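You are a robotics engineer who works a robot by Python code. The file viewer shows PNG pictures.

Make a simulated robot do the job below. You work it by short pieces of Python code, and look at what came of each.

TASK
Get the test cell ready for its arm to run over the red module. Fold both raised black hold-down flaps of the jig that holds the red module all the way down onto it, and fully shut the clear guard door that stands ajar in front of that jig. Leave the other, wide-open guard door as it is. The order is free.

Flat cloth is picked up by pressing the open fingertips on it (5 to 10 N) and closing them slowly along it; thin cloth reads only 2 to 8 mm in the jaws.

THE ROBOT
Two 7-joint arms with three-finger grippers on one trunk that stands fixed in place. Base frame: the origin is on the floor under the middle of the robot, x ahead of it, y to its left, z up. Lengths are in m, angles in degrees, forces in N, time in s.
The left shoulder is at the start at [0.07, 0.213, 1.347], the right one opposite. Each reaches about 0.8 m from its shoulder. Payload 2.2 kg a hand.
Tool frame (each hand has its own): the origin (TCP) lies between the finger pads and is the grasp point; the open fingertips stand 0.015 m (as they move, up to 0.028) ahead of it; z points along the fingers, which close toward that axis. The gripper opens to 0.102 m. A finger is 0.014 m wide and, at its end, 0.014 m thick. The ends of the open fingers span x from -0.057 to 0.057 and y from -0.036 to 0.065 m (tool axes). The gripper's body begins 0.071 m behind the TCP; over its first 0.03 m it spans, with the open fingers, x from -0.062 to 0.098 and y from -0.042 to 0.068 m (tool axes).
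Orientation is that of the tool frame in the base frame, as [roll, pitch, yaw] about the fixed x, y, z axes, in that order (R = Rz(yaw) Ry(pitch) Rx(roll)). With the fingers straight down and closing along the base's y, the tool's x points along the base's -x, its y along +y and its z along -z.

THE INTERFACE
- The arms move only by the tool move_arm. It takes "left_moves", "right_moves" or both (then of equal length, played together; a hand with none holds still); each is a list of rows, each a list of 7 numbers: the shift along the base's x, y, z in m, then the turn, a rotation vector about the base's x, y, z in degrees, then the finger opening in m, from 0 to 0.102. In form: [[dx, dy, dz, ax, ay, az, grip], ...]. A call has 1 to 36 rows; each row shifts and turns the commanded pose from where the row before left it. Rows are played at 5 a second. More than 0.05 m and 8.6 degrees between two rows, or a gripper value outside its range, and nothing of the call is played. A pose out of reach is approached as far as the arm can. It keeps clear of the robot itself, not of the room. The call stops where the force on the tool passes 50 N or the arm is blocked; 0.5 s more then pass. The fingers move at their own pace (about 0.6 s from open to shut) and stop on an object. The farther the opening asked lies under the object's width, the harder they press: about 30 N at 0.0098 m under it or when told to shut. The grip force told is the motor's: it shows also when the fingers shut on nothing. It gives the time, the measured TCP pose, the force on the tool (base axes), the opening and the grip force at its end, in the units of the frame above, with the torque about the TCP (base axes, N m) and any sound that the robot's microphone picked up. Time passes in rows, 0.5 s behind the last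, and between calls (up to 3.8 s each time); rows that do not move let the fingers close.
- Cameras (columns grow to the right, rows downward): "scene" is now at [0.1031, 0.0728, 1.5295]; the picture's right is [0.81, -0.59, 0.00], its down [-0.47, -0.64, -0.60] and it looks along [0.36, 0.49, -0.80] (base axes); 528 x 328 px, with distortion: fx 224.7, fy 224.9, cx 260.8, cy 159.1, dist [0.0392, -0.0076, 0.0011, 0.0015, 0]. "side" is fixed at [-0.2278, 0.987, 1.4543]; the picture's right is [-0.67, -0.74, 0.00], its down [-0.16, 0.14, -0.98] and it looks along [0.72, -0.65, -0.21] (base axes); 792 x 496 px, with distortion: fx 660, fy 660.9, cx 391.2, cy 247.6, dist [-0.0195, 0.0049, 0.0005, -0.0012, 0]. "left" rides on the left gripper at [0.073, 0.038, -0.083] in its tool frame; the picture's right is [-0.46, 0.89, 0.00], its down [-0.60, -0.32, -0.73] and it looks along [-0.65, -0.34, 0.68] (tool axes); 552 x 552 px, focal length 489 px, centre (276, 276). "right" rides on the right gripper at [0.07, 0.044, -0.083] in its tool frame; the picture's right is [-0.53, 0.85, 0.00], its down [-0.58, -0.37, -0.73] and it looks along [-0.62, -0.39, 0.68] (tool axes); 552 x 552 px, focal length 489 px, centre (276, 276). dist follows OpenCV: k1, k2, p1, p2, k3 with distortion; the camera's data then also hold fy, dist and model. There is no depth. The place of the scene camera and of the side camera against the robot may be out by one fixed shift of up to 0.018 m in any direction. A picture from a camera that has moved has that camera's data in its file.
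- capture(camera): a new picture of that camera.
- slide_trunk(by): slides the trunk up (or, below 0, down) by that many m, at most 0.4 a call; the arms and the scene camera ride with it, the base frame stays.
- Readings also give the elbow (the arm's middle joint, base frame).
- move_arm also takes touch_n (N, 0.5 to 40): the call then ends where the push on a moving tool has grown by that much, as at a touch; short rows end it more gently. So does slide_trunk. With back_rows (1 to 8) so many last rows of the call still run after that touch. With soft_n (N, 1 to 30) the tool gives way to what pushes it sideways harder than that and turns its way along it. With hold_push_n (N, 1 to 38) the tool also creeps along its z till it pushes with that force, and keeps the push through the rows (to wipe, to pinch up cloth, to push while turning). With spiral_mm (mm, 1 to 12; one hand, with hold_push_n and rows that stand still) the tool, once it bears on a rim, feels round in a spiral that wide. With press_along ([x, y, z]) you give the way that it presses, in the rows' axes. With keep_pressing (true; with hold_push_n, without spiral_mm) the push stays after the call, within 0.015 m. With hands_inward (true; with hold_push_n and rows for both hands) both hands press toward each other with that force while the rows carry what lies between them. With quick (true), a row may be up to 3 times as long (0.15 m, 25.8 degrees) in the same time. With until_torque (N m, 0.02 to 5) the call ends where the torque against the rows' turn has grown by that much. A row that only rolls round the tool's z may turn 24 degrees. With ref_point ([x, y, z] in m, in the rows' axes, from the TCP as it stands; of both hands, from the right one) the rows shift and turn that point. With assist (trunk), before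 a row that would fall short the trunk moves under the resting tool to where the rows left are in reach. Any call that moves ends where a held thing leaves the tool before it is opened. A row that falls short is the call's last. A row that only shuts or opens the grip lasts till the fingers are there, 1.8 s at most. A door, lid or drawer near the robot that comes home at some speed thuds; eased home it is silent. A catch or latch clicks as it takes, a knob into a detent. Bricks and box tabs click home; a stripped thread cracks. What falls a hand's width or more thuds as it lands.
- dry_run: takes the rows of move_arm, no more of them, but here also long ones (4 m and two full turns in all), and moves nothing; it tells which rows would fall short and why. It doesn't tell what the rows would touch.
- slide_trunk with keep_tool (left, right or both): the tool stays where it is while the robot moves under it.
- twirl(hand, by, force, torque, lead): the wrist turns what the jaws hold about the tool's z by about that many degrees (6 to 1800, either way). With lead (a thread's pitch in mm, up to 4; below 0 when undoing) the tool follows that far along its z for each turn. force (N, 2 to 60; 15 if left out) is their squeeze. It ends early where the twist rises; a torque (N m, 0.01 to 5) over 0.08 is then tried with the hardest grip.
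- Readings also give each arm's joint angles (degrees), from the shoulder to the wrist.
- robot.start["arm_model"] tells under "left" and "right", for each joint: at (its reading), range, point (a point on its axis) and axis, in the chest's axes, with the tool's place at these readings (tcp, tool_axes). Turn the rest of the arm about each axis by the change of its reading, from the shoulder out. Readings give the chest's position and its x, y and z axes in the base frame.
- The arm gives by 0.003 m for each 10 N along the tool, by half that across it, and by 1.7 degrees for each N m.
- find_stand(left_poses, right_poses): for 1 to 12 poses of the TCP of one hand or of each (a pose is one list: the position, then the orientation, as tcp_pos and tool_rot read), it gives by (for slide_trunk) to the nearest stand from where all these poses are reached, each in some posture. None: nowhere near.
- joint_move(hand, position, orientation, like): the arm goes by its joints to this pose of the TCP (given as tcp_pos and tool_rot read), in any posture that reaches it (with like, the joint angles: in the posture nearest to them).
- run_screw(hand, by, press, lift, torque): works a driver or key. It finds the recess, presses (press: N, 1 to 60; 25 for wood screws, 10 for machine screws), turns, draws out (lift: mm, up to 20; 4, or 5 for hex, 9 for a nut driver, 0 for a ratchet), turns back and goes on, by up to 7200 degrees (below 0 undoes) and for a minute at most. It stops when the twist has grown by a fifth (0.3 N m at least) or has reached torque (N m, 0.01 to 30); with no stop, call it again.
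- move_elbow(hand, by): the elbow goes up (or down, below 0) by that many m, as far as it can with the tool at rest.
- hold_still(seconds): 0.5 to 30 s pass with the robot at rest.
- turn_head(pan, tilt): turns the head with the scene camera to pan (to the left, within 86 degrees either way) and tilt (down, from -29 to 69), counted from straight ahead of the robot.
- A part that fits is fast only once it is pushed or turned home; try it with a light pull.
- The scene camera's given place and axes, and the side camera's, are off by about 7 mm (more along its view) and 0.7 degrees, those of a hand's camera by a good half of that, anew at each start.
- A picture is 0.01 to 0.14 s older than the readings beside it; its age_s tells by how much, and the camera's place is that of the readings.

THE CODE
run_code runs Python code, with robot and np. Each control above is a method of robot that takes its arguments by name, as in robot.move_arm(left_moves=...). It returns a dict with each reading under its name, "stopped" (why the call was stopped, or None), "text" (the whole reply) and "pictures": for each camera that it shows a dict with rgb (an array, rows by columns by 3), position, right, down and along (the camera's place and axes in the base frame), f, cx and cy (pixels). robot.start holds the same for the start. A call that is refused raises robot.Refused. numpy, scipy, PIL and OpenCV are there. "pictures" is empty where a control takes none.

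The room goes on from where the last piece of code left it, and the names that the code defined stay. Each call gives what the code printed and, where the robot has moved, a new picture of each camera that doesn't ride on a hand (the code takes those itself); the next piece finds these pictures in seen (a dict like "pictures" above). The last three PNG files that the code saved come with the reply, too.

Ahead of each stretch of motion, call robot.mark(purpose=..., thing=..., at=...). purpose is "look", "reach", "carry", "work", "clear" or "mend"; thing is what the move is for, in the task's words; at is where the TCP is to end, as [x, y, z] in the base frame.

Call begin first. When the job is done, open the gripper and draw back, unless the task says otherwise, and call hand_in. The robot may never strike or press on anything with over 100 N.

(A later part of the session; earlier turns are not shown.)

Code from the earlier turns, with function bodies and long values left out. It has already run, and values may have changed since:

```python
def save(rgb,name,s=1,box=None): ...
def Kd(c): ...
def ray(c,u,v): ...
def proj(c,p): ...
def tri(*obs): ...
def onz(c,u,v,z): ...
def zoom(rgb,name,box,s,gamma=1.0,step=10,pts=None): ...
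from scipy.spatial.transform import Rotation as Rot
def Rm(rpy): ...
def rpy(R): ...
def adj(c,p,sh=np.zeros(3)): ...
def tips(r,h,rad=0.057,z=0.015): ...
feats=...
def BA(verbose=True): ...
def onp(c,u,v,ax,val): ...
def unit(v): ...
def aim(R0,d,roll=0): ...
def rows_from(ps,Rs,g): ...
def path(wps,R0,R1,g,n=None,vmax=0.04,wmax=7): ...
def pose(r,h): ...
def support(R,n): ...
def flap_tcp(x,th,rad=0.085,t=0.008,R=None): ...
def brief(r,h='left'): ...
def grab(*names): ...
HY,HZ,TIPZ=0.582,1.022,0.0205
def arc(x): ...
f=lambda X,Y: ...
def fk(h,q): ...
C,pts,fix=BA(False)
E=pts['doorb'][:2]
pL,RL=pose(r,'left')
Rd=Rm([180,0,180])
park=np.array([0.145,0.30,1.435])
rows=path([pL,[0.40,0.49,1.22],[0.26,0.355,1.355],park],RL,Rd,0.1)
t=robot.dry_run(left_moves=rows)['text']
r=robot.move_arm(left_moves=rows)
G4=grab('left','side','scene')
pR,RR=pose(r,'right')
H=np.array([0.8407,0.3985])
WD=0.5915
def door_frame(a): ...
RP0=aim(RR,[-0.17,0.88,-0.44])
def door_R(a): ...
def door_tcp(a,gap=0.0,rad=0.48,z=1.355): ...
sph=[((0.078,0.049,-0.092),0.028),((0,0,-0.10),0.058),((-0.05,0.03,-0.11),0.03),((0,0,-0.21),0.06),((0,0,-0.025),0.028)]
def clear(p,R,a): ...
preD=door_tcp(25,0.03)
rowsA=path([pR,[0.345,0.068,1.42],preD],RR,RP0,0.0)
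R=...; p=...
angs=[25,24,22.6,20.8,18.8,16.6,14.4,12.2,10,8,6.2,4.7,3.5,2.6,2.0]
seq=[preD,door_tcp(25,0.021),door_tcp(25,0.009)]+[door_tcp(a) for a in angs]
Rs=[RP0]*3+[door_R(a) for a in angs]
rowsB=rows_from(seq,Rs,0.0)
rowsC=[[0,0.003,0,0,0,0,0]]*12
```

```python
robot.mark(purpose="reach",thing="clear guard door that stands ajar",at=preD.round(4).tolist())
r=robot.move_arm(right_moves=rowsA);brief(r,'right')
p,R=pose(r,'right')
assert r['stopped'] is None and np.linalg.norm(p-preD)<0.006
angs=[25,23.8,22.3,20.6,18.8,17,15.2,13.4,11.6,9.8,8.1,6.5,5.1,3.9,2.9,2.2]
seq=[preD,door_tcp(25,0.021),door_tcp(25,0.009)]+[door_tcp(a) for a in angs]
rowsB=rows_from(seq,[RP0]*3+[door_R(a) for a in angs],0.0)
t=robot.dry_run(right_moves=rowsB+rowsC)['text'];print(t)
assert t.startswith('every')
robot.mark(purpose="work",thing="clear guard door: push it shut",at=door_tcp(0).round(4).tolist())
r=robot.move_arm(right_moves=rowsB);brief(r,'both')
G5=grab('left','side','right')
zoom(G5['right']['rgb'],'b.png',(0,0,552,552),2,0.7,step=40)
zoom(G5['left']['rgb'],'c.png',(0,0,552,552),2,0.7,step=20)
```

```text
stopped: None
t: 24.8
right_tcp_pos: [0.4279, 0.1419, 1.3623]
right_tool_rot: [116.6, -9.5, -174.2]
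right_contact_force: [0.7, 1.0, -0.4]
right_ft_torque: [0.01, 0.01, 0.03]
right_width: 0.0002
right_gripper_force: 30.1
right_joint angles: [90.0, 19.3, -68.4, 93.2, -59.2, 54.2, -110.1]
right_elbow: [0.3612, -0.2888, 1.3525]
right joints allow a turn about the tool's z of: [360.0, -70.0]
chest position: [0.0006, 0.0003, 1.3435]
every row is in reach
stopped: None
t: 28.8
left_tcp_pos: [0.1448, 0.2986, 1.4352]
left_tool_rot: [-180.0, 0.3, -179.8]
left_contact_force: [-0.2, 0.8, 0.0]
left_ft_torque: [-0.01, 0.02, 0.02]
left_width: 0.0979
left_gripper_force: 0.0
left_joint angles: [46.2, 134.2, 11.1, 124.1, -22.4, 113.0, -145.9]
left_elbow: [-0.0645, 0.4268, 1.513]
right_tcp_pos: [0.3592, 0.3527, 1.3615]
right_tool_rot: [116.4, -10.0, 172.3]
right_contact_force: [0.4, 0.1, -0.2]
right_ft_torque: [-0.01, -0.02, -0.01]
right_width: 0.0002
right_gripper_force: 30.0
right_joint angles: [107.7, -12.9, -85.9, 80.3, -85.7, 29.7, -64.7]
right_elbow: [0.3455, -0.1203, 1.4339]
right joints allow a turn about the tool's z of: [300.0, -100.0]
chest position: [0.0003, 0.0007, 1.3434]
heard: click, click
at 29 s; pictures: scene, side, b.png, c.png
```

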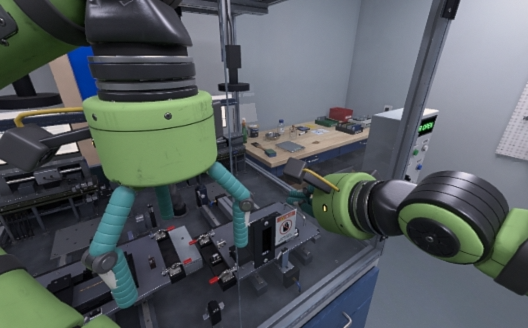

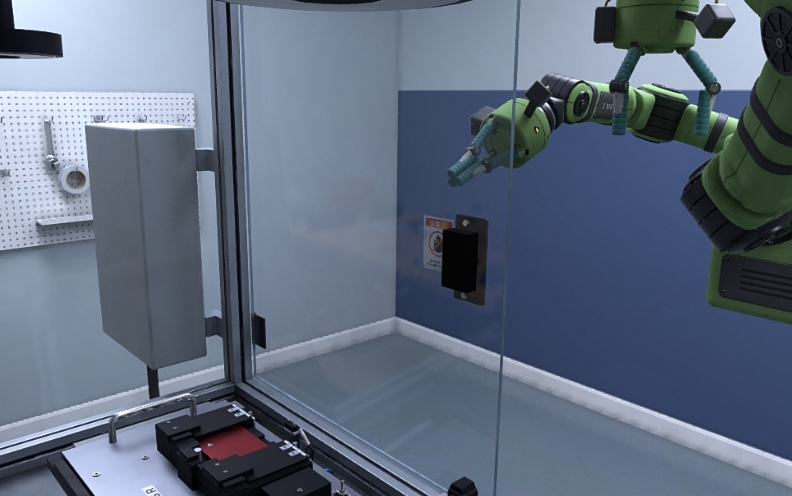

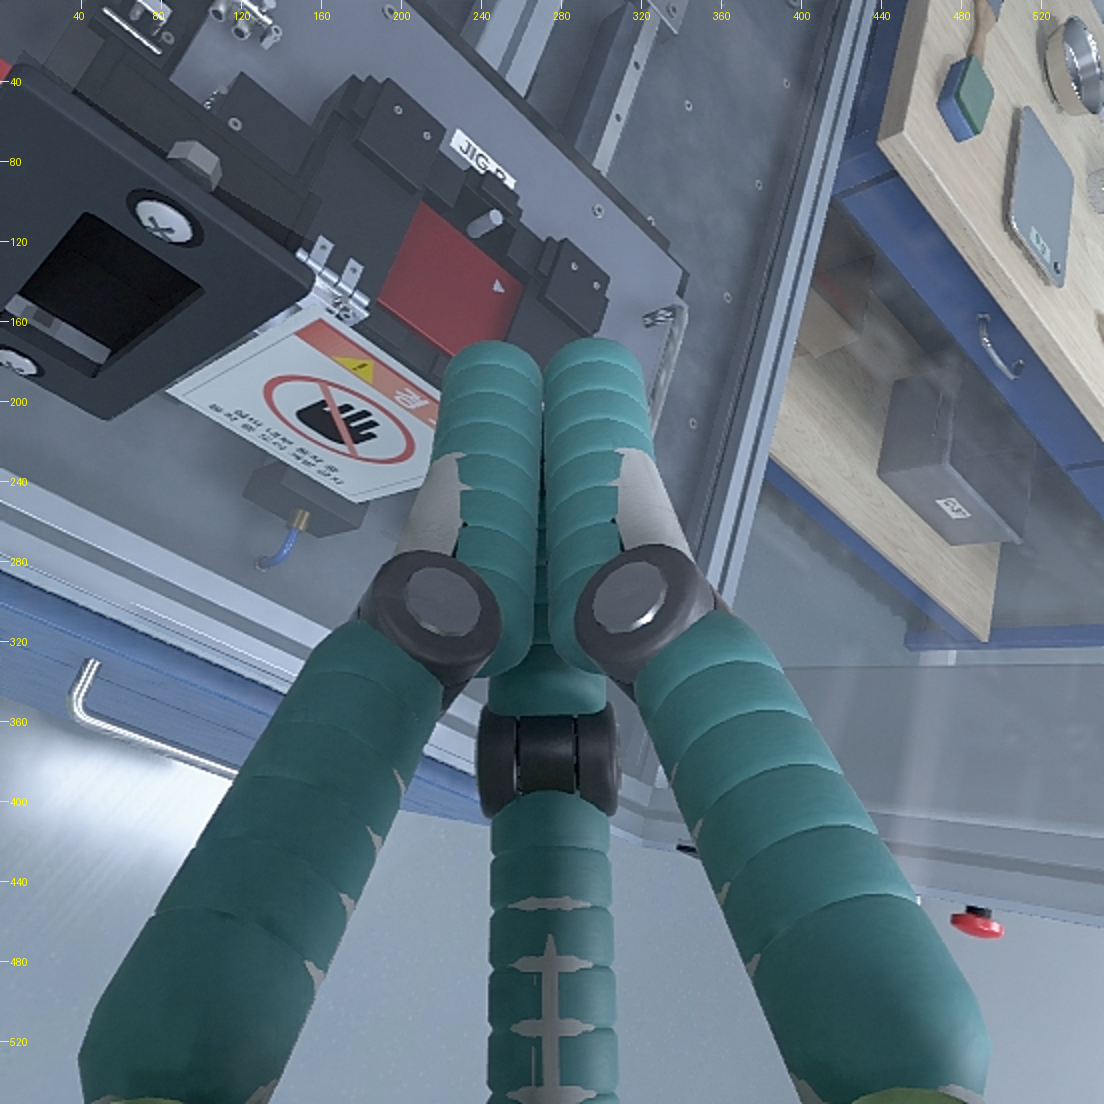

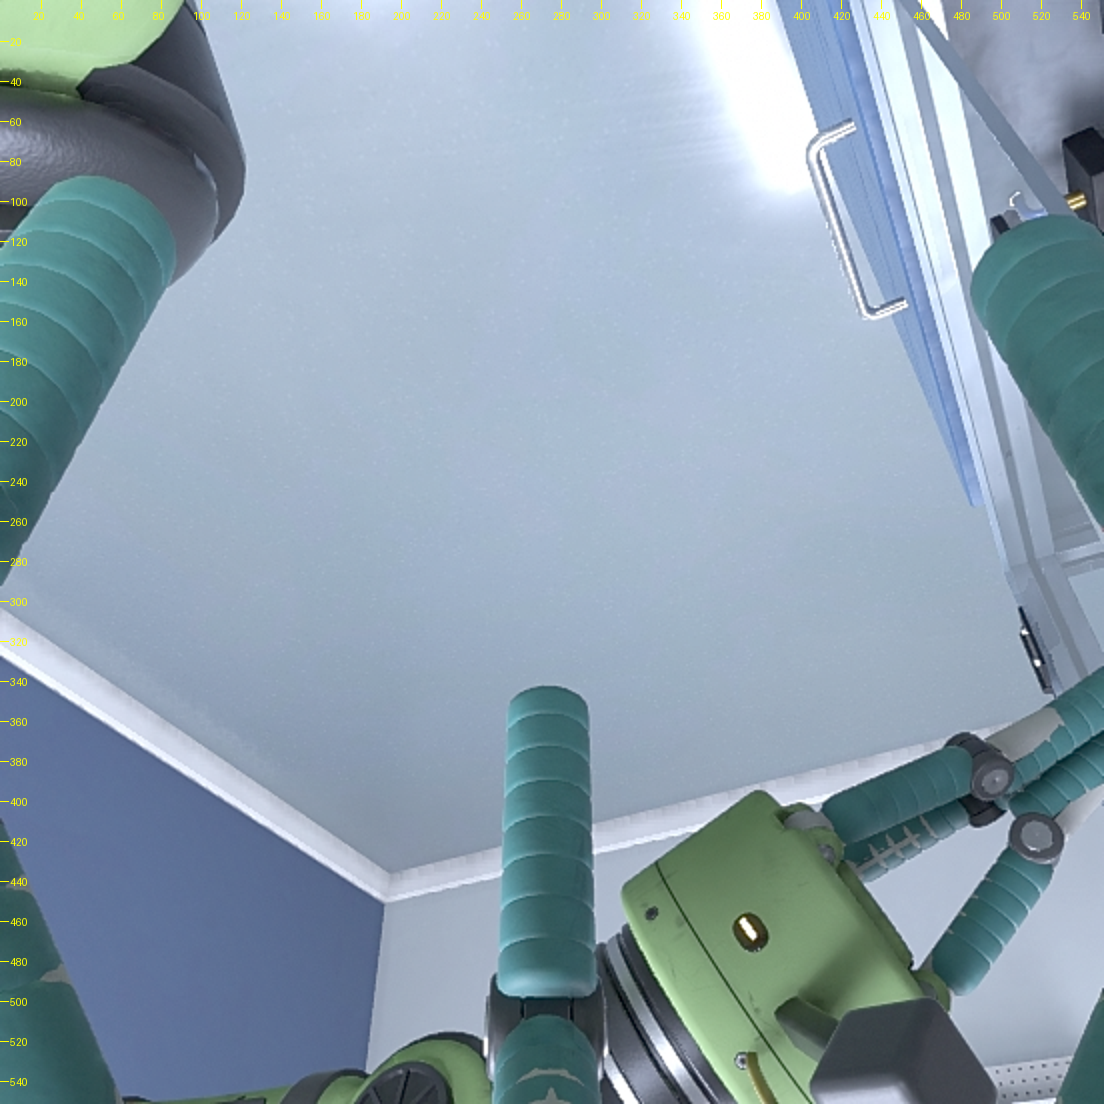

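```python
zoom(G5['side']['rgb'],'a.png',(410,200,530,320),8,0.6)
im=np.concatenate([G4['left']['rgb'][0:300,400:552],G5['left']['rgb'][0:300,400:552]],1)
zoom(im,'b.png',(0,0,304,300),4,1.6,step=20)
zoom(G5['side']['rgb'],'c.png',(220,350,520,496),5,0.7,step=20)
s=C['sd']
q0=onp(s,544.5,200.7,2,pts['dscrew'][2])
def rotH(q,a):
    q=np.array(q);return np.array([*H,0])+Rot.from_euler('z',-a,degrees=True).apply(q-np.array([*H,0]))
for a in (23,24,25,26):
    print(a,proj(s,rotH(pts['dscrew'],a)).round(1),proj(fix('left',G5['left']),rotH(pts['doorb']+[0,0,0.35],a)).round(1),proj(fix('right',G5['right']),rotH(pts['warn'],a)).round(1))
```

```text
23 [478.8 220.4] [496.1 131.9] [152.3 209.5]
24 [473.9 221.3] [516.2 123.4] [160.4 189.2]
25 [468.9 222.1] [536.8 115. ] [168.6 169.8]
26 [463.7 223. ] [558.1 106.7] [176.9 151.2]
at 29 s; pictures: a.png, b.png, c.png
```

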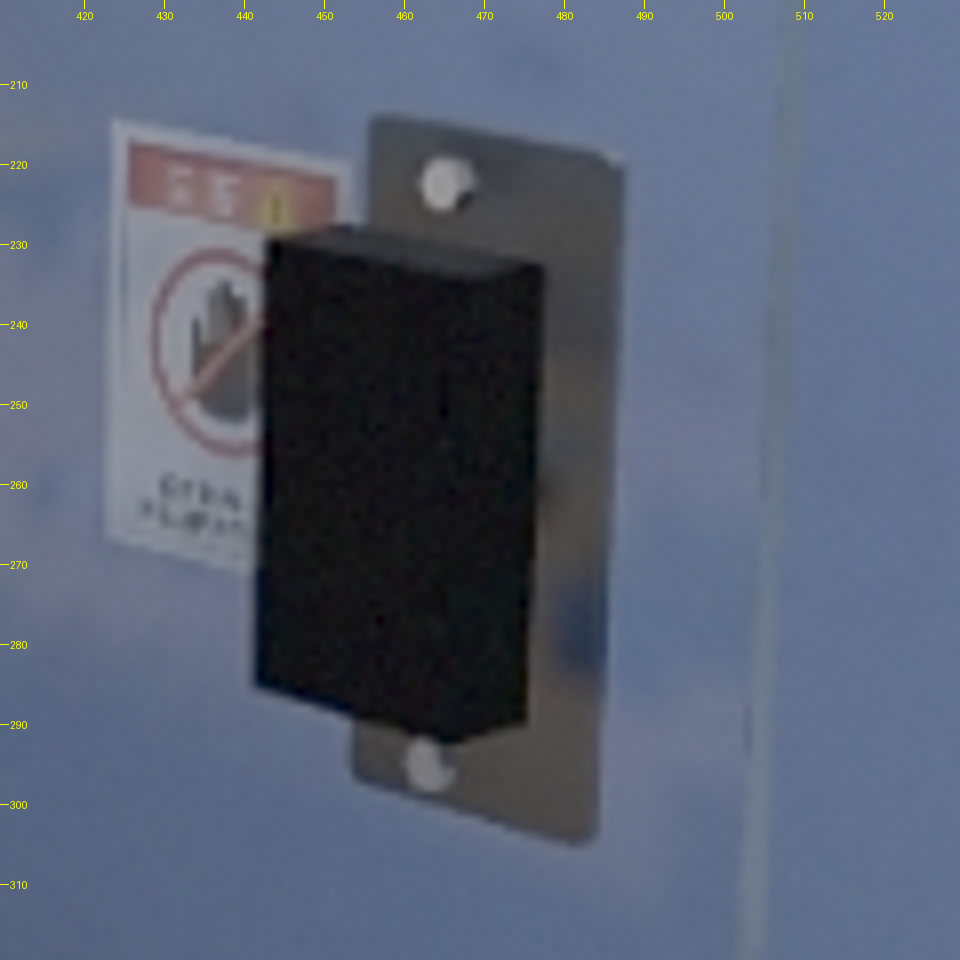

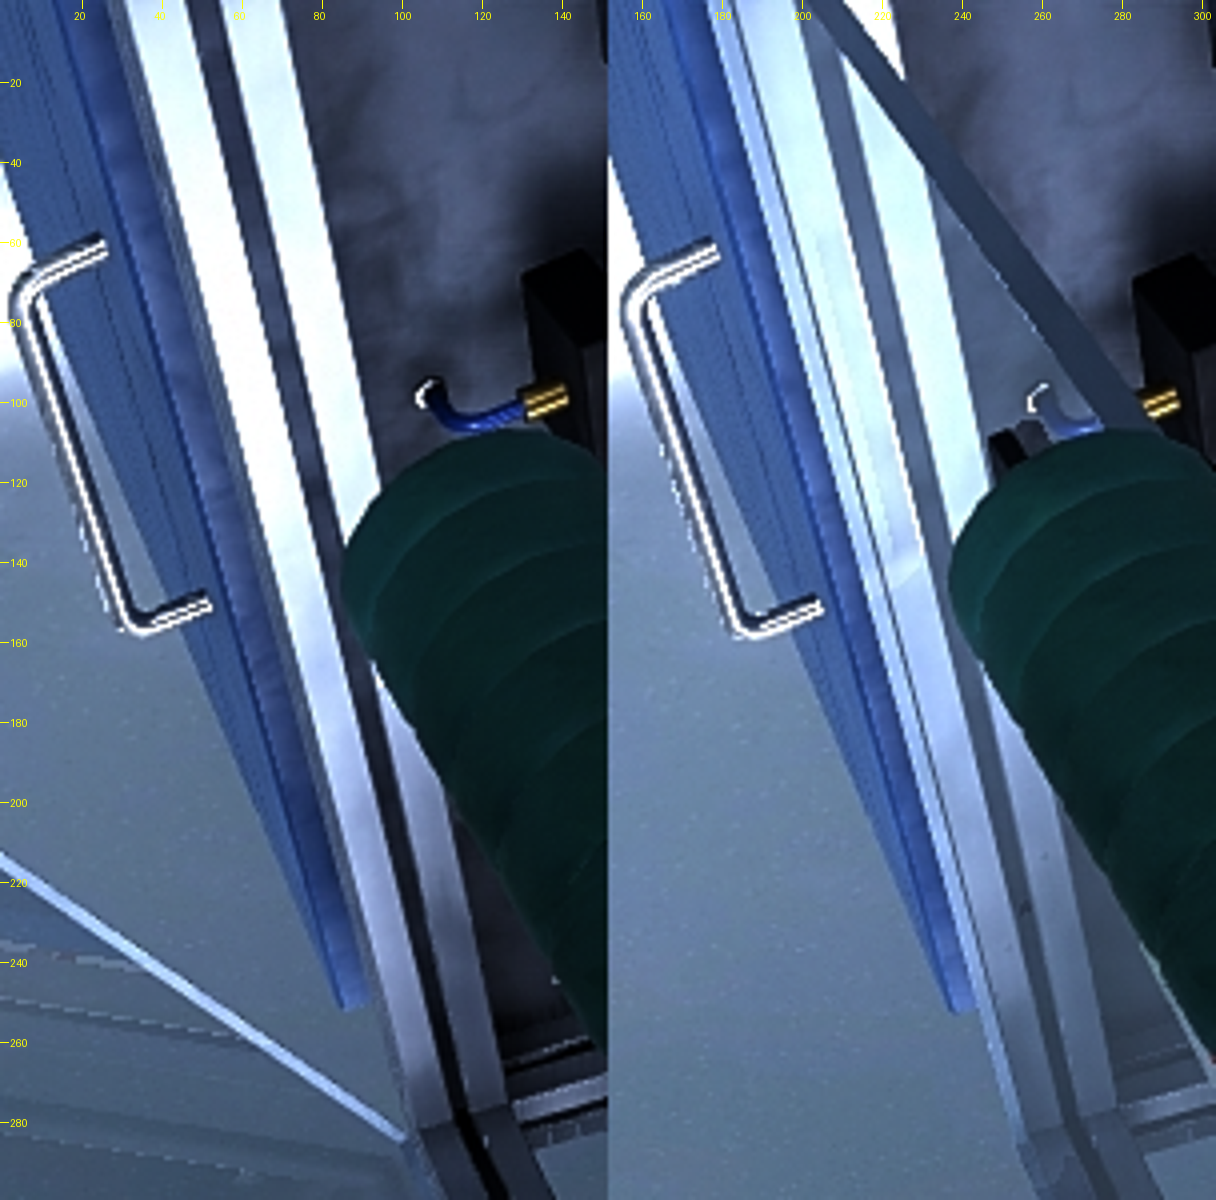

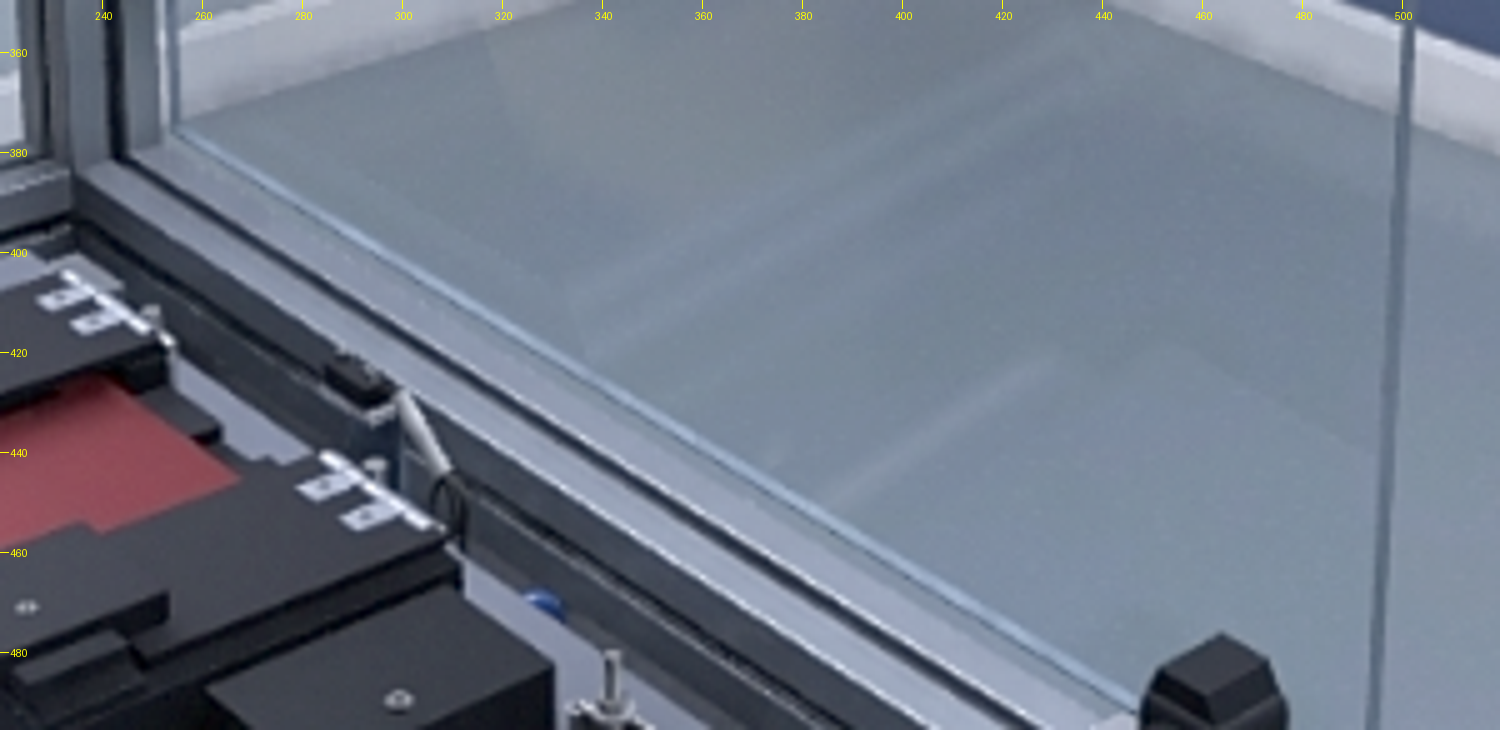

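```python
g=G5['side']['rgb'].astype(float);g0=G4['side']['rgb'].astype(float)
from scipy.ndimage import gaussian_filter1d as gf
def track(img,a,b,sign,w=2.5):
    o=[]
    for x in range(a[0],b[0]):
        y=a[1]+(b[1]-a[1])*(x-a[0])/(b[0]-a[0]);ys=np.arange(int(round(y-w)),int(round(y+w))+1)
        v=sign*img[ys,x];v=np.clip(v-np.median(v),0,None)**2
        if v.sum()>0:o.append((x,(ys*v).sum()/v.sum()))
    return np.array(o)
for name,o,z in [('pane',track(g[...,2],(262,380.5),(440,486.5),1),0.930),('groove',track(g.mean(2),(262,392.5),(420,490.5),-1),0.926)]:
    q=np.array([onp(s,u,v,2,z) for u,v in o]);k=np.polyfit(q[:,0],q[:,1],1)
    print(name,np.degrees(np.arctan(k[0])).round(2),np.polyval(k,[0.25,0.84]).round(4),np.std(q[:,1]-np.polyval(k,q[:,0])).round(4))
p,R=pose(r,'right')
back=p+np.array([-0.01,-0.17,0.02])
rowsD=path([p,back],R,R,0.1,n=7)
rowsD[0][6]=rowsD[1][6]=0.0
print(robot.dry_run(right_moves=rowsD)['text'])
```

```text
pane -0.1 [0.4002 0.3991] 0.0002
groove -0.15 [0.4268 0.4253] 0.0002
every row is in reach
at 29 s; pictures: scene, side
```

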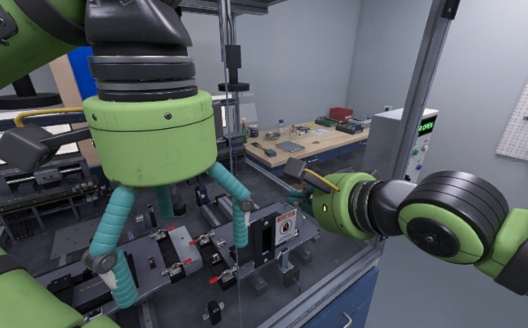

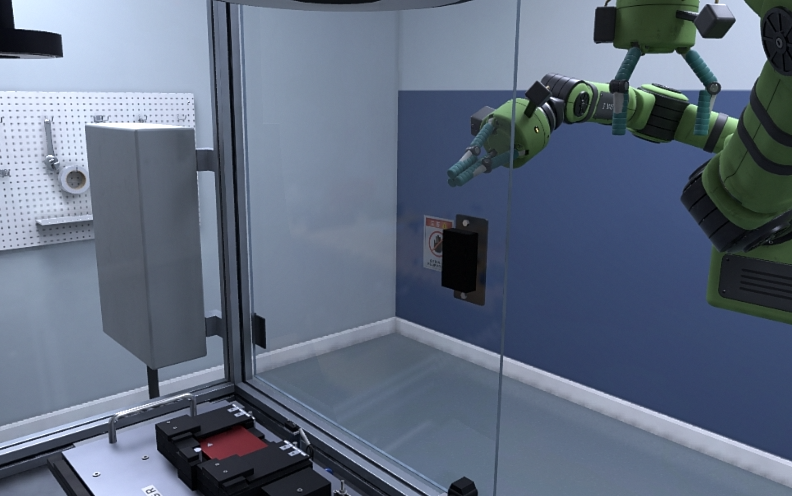

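```python
robot.mark(purpose="clear",thing="shut guard door",at=back.round(4).tolist())
r=robot.move_arm(right_moves=rowsD);brief(r,'both')
G6=grab('side','scene','right')
d=np.abs(G6['side']['rgb'].astype(float)-G5['side']['rgb']).mean(2)
print('diff handle',d[210:310,420:490].mean(),'diff jig',d[400:496,150:335].mean(),'diff wall',d[100:200,300:380].mean())
zoom(G6['side']['rgb'],'a.png',(0,0,792,496),2,0.7,step=40)
zoom(G6['scene']['rgb'],'b.png',(0,0,528,328),3,0.7,step=40)
```

```text
stopped: None
t: 30.7
left_tcp_pos: [0.1449, 0.2981, 1.4353]
left_tool_rot: [-180.0, 0.3, -179.8]
left_contact_force: [0.6, 0.1, -0.7]
left_ft_torque: [0.0, 0.01, 0.04]
left_width: 0.0979
left_gripper_force: 0.1
left_joint angles: [46.2, 134.2, 11.2, 124.0, -22.3, 113.1, -145.9]
left_elbow: [-0.0656, 0.4267, 1.5114]
right_tcp_pos: [0.3492, 0.1829, 1.3826]
right_tool_rot: [116.3, -10.0, 172.6]
right_contact_force: [-0.1, -0.6, -0.1]
right_ft_torque: [0.01, 0.03, -0.01]
right_width: 0.098
right_gripper_force: 0.0
right_joint angles: [109.6, 19.6, -83.2, 114.1, -83.5, 31.4, -61.2]
right_elbow: [0.3459, -0.2869, 1.4431]
right joints allow a turn about the tool's z of: [360.0, -110.0]
chest position: [0.0004, 0.0003, 1.3431]
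diff handle 1.343190476190476 diff jig 1.2623498498498498 diff wall 0.8561666666666666
at 31 s; pictures: scene, side, a.png, b.png
```

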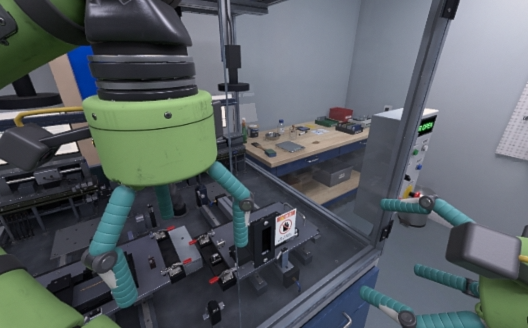

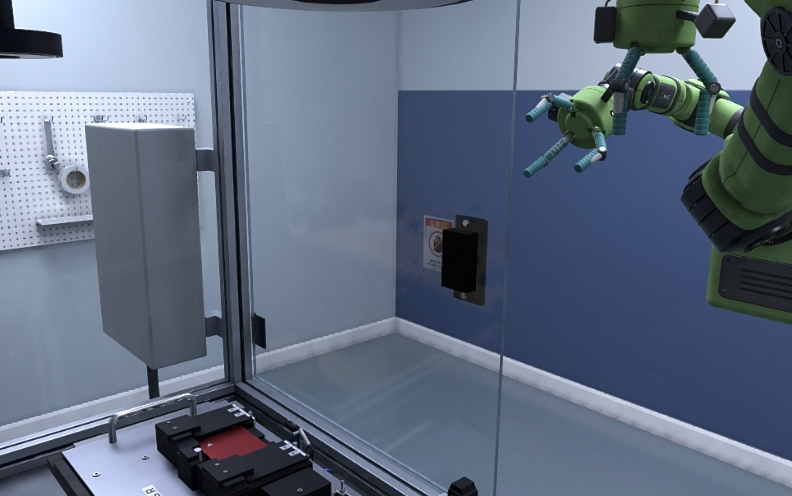

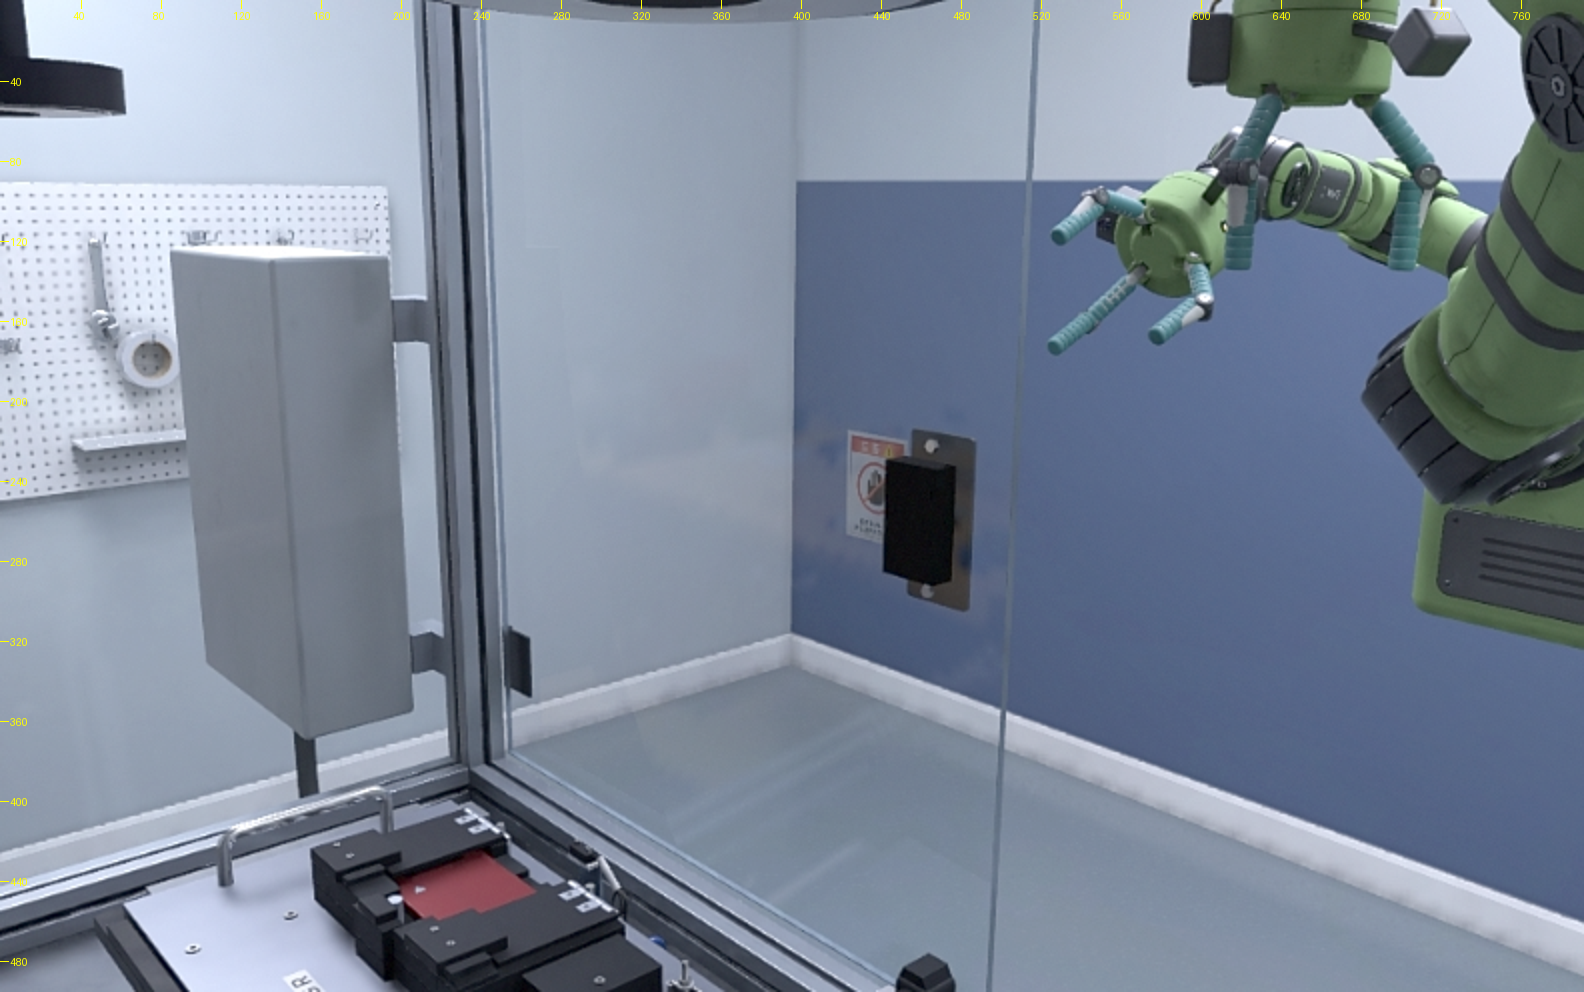

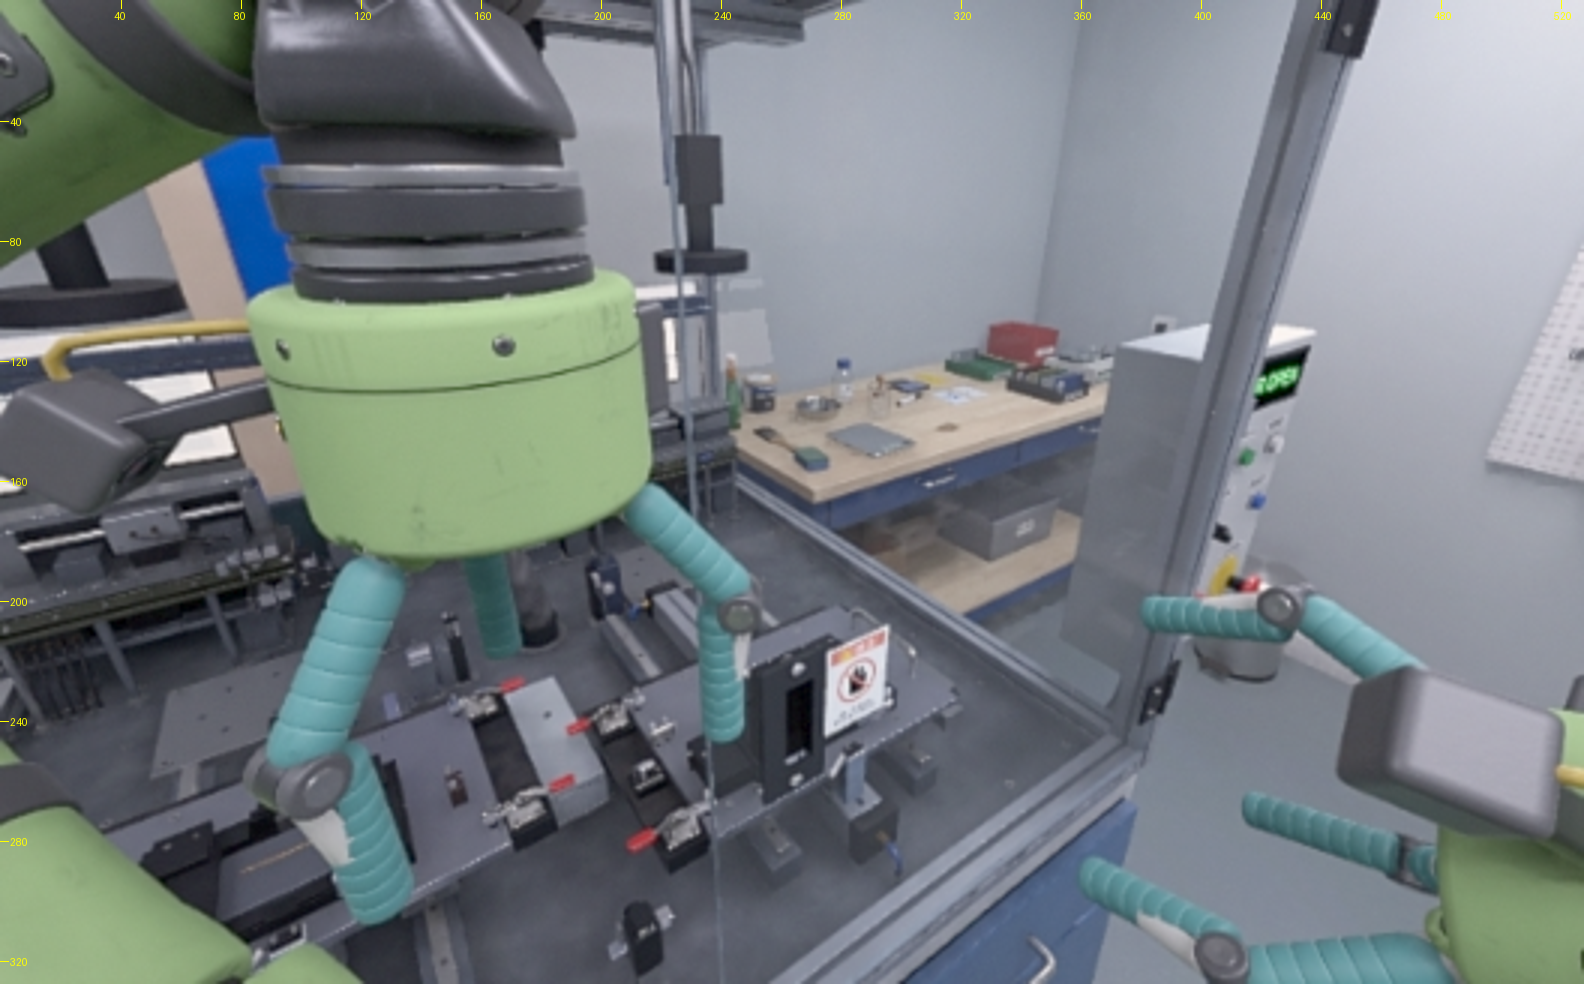

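Request:
hand_in()

```text
Handed in.
```

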